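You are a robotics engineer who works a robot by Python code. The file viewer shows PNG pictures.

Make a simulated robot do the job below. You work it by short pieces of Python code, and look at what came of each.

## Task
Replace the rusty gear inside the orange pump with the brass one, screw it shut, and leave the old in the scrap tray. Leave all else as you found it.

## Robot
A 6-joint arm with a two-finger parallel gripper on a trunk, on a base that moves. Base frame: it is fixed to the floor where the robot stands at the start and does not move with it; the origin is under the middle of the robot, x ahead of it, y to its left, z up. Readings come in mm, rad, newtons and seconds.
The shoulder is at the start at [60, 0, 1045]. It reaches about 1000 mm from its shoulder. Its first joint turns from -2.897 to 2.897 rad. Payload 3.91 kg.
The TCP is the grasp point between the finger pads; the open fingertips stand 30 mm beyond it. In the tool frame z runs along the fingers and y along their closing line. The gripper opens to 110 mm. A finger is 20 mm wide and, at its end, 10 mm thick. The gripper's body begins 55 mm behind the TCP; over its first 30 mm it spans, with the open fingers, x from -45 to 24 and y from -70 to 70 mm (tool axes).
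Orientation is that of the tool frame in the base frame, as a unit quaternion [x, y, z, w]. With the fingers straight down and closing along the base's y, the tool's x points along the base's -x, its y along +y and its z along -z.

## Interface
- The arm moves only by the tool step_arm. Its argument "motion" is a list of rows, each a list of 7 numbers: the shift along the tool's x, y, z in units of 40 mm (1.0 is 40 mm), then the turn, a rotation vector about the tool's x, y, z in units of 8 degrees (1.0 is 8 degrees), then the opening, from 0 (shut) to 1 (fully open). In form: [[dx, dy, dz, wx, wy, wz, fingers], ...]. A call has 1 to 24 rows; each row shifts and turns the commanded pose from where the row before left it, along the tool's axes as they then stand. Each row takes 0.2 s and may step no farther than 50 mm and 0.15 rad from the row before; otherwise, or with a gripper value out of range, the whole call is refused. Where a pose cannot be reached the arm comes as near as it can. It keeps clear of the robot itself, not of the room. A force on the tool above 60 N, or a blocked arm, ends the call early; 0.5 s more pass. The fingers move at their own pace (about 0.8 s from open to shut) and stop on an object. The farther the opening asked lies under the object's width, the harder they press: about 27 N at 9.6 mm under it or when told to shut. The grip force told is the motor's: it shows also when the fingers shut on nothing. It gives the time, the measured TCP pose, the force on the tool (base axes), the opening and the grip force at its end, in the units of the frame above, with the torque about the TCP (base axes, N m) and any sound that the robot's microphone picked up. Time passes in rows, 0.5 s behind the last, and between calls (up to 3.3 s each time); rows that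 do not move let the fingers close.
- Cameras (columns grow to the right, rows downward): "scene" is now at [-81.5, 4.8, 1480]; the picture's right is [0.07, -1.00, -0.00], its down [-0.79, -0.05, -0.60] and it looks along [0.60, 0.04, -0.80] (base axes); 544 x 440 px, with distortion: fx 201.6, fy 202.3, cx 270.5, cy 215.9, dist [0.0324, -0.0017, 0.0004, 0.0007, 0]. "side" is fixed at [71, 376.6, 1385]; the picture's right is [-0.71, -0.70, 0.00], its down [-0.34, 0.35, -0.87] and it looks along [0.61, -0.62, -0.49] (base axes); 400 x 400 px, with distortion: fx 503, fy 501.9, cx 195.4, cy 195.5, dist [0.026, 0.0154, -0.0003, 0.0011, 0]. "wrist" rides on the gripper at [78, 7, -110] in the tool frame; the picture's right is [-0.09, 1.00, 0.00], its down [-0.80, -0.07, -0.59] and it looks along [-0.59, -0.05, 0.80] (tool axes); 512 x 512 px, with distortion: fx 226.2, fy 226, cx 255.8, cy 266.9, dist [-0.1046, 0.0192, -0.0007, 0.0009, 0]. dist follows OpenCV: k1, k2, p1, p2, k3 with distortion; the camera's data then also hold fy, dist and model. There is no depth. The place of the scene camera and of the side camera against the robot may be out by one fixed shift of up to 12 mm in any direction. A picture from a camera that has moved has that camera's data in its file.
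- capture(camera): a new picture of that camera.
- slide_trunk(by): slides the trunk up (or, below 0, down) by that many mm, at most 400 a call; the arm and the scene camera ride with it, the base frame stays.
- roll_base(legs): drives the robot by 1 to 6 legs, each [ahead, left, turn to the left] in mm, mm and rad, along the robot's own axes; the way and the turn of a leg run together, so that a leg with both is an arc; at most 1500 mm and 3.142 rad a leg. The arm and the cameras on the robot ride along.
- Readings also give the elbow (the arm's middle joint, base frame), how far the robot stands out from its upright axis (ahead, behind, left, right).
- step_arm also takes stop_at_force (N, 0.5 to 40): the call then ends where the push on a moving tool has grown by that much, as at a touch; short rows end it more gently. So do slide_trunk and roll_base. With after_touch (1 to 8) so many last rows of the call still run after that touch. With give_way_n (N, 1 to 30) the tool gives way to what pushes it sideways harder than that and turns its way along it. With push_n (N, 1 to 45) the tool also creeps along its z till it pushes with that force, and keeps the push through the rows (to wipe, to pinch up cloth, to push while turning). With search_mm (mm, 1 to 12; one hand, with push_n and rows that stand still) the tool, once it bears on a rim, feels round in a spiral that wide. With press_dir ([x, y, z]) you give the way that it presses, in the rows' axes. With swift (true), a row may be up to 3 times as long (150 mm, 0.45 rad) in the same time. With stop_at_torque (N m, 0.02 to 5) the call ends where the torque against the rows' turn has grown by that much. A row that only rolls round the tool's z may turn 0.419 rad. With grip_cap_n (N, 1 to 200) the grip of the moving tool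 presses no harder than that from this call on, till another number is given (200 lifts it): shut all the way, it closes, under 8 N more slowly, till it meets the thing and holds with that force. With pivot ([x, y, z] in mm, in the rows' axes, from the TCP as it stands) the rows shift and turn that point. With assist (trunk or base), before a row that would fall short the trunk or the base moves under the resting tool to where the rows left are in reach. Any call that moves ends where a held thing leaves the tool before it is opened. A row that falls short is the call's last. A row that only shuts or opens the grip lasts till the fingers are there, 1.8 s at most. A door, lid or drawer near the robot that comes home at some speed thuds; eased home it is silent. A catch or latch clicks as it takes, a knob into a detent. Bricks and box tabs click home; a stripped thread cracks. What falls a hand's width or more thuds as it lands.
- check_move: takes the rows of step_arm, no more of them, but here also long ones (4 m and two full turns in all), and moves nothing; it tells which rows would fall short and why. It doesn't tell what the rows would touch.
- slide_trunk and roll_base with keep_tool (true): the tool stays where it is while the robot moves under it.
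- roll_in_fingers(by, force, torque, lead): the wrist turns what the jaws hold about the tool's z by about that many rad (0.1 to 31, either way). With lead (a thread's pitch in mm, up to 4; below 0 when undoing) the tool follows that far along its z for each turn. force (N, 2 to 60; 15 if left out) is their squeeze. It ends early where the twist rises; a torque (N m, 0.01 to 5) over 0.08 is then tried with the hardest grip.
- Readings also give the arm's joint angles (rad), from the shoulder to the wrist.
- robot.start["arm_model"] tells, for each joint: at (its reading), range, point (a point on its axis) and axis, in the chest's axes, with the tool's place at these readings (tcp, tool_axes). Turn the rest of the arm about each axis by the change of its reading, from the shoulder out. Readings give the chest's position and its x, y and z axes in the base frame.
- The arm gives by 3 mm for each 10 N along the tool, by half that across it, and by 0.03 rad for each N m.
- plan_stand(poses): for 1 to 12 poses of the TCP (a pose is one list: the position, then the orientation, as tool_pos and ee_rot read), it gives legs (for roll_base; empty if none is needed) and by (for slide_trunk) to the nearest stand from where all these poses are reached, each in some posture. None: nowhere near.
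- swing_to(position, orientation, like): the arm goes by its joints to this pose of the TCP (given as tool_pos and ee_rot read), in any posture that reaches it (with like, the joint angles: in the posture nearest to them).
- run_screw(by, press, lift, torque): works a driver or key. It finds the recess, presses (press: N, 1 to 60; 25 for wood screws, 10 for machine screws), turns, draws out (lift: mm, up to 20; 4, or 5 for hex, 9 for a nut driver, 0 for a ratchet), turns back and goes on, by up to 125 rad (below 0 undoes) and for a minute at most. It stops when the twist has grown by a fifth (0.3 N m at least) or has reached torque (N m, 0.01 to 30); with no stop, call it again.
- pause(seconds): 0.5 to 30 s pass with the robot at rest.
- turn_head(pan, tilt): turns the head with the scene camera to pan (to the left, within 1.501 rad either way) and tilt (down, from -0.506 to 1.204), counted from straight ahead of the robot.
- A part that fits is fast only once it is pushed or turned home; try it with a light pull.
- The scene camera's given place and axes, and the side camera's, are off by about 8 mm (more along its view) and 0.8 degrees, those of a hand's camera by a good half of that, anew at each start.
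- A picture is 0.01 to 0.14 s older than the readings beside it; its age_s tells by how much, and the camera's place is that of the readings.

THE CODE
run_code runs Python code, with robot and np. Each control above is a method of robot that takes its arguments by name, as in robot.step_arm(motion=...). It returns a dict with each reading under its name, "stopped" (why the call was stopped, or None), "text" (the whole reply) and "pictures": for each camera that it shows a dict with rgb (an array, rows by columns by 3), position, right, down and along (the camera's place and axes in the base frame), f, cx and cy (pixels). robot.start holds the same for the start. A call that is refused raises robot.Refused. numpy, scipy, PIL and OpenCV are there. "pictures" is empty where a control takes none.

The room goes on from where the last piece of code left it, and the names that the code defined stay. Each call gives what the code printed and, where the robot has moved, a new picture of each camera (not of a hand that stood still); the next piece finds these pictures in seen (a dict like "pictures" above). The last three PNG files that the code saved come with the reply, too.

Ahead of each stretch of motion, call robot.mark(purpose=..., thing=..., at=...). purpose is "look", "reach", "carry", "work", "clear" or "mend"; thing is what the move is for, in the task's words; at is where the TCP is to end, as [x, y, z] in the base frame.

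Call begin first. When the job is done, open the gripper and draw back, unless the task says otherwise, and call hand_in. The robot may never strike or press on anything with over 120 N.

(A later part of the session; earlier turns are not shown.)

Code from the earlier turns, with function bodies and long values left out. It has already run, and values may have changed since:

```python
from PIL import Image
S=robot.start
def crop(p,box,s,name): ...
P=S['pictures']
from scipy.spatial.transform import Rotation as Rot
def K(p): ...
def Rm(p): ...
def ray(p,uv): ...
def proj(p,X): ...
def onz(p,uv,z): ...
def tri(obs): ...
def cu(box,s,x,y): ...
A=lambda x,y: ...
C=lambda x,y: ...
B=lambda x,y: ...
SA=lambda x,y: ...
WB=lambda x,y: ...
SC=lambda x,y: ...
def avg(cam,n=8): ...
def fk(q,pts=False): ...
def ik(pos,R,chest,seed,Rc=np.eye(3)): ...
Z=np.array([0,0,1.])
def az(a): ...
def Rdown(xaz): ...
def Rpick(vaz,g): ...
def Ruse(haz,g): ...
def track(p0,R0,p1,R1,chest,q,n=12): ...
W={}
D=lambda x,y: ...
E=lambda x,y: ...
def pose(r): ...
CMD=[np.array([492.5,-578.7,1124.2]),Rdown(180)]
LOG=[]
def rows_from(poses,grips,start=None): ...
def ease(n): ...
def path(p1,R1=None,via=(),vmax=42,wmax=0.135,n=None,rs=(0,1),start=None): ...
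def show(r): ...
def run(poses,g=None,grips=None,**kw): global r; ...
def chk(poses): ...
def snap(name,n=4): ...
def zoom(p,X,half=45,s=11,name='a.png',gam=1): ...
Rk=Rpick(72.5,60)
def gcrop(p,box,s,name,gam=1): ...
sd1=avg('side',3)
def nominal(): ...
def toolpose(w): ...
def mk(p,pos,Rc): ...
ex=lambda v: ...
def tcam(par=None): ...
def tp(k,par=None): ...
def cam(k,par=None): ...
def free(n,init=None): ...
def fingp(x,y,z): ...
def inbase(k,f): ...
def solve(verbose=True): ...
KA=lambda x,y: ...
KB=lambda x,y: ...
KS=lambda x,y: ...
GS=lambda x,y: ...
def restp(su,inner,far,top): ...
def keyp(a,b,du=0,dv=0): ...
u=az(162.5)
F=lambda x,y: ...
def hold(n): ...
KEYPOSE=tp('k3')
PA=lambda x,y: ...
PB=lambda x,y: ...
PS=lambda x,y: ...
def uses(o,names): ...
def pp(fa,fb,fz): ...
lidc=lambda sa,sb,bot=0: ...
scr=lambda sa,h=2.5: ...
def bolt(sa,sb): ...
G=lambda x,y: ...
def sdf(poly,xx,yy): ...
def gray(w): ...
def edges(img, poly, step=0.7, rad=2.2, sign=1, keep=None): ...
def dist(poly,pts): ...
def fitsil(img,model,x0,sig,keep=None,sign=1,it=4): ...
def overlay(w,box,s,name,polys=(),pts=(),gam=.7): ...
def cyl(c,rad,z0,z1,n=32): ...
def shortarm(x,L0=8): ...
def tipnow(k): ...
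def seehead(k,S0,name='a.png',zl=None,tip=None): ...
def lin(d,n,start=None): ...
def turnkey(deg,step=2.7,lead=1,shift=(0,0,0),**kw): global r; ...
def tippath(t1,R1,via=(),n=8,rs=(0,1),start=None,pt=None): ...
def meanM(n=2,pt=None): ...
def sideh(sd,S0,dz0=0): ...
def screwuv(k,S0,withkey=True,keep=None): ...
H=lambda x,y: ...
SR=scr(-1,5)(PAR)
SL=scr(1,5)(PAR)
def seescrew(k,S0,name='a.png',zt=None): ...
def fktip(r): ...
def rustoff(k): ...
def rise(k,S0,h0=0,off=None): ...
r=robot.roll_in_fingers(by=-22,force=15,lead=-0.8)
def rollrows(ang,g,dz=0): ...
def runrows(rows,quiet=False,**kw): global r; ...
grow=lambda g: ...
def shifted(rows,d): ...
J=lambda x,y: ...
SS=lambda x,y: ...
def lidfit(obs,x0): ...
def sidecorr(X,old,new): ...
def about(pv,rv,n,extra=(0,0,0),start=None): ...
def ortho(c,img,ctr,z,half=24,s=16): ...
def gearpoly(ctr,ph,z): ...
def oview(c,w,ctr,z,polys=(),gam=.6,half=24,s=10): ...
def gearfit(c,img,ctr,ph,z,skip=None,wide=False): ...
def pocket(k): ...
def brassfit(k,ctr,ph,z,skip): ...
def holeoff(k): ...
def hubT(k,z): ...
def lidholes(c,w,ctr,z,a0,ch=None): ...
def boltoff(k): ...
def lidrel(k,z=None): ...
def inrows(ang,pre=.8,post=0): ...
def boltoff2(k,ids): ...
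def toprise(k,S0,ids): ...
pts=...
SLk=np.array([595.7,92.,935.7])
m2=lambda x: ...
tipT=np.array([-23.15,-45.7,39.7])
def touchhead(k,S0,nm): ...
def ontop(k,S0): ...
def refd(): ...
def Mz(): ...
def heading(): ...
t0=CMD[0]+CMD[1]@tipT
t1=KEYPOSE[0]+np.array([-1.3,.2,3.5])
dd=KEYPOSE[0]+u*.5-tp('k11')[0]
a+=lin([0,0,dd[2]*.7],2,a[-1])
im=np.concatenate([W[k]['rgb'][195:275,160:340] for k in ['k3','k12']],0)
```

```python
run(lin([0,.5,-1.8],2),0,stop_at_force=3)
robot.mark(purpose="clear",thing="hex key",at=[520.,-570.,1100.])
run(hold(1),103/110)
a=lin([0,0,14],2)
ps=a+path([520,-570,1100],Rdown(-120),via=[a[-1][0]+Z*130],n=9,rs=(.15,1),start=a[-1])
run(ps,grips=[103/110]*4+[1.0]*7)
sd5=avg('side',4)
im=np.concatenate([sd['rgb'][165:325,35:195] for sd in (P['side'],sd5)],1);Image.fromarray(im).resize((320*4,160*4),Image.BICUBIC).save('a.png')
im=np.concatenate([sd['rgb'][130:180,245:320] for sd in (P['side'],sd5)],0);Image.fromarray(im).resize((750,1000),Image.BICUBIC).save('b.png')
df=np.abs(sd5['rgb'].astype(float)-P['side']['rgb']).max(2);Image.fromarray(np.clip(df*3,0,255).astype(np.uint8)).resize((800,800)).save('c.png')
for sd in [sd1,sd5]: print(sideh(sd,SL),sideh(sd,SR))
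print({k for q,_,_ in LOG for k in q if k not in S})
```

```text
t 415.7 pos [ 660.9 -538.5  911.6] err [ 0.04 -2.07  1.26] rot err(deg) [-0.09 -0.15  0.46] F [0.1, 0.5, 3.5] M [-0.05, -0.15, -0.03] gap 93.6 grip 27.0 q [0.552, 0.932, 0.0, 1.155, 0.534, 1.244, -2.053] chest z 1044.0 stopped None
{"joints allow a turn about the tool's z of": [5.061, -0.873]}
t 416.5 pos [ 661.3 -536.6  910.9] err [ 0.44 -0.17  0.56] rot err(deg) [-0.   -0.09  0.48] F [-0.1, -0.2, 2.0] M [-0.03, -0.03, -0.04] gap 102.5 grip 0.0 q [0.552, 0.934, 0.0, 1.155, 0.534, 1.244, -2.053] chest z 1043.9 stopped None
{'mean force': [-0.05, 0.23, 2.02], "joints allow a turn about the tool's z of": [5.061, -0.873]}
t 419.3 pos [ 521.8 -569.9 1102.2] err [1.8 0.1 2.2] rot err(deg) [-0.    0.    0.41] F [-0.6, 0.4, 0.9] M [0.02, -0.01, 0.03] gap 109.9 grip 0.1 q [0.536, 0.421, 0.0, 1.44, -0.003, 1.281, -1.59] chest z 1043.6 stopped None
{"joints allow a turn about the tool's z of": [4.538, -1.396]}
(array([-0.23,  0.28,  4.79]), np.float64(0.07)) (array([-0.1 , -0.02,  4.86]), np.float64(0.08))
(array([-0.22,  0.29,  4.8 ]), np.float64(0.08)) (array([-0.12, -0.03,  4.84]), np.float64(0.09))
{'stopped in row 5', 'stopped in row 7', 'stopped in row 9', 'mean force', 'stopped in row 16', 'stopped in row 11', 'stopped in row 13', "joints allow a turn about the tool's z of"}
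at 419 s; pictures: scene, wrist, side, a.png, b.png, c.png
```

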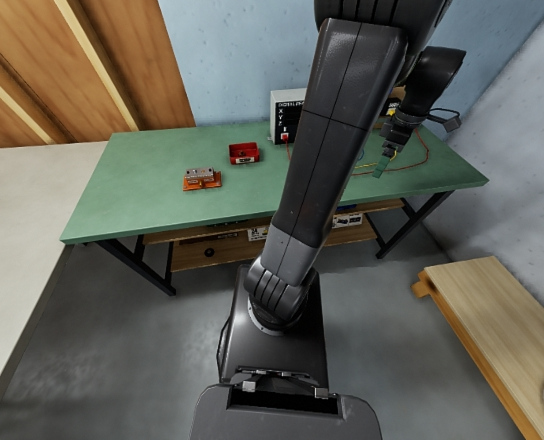

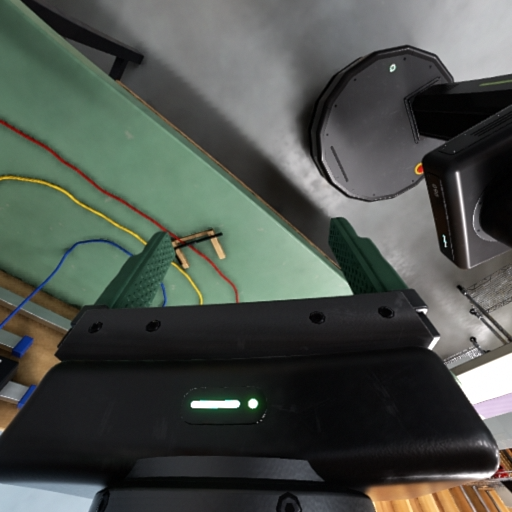

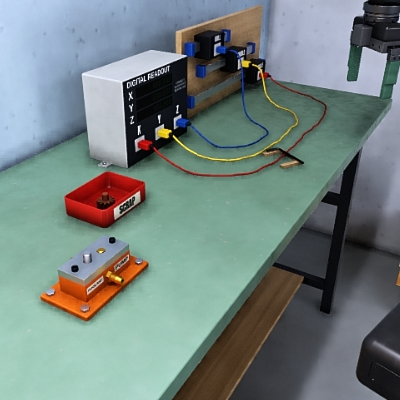

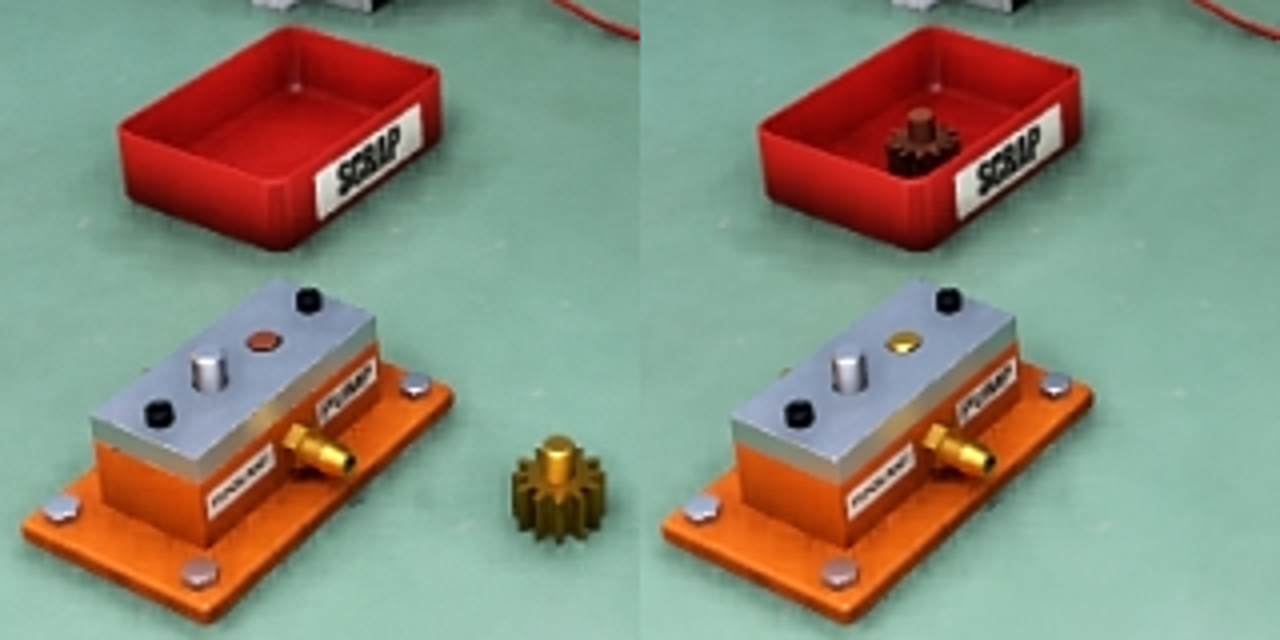

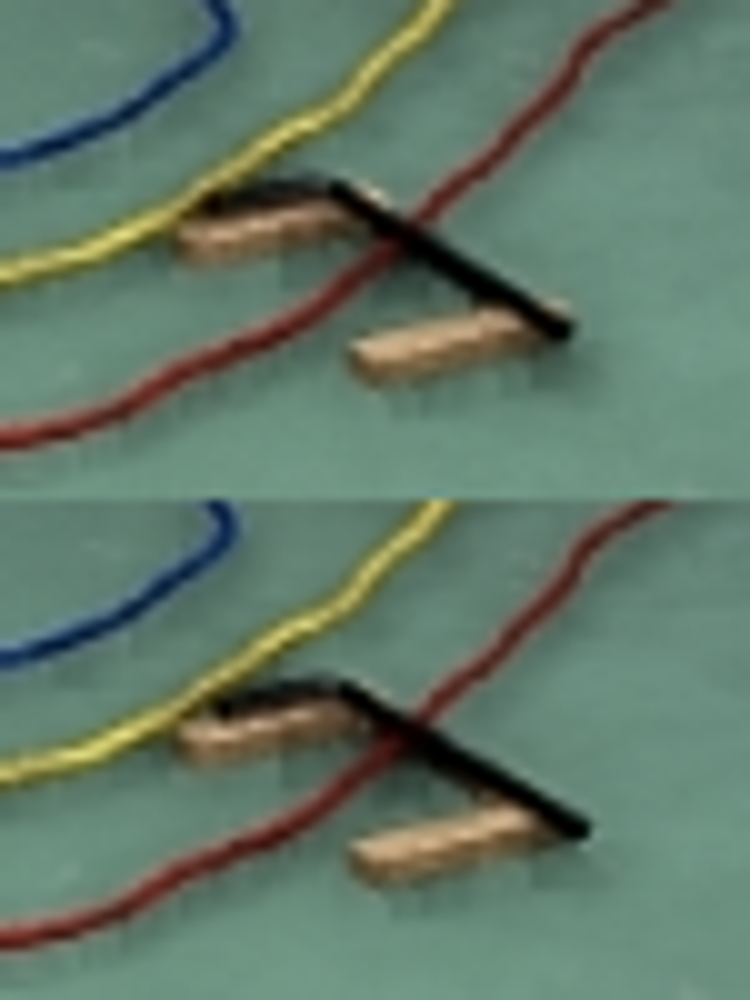

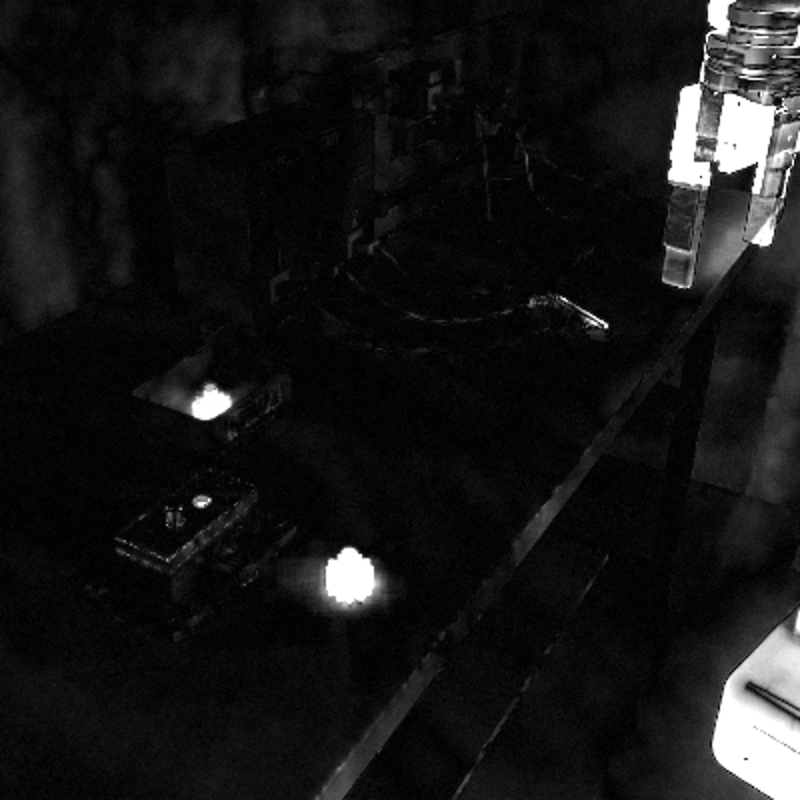

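Request:
hand_in()

```text
Handed in.
```

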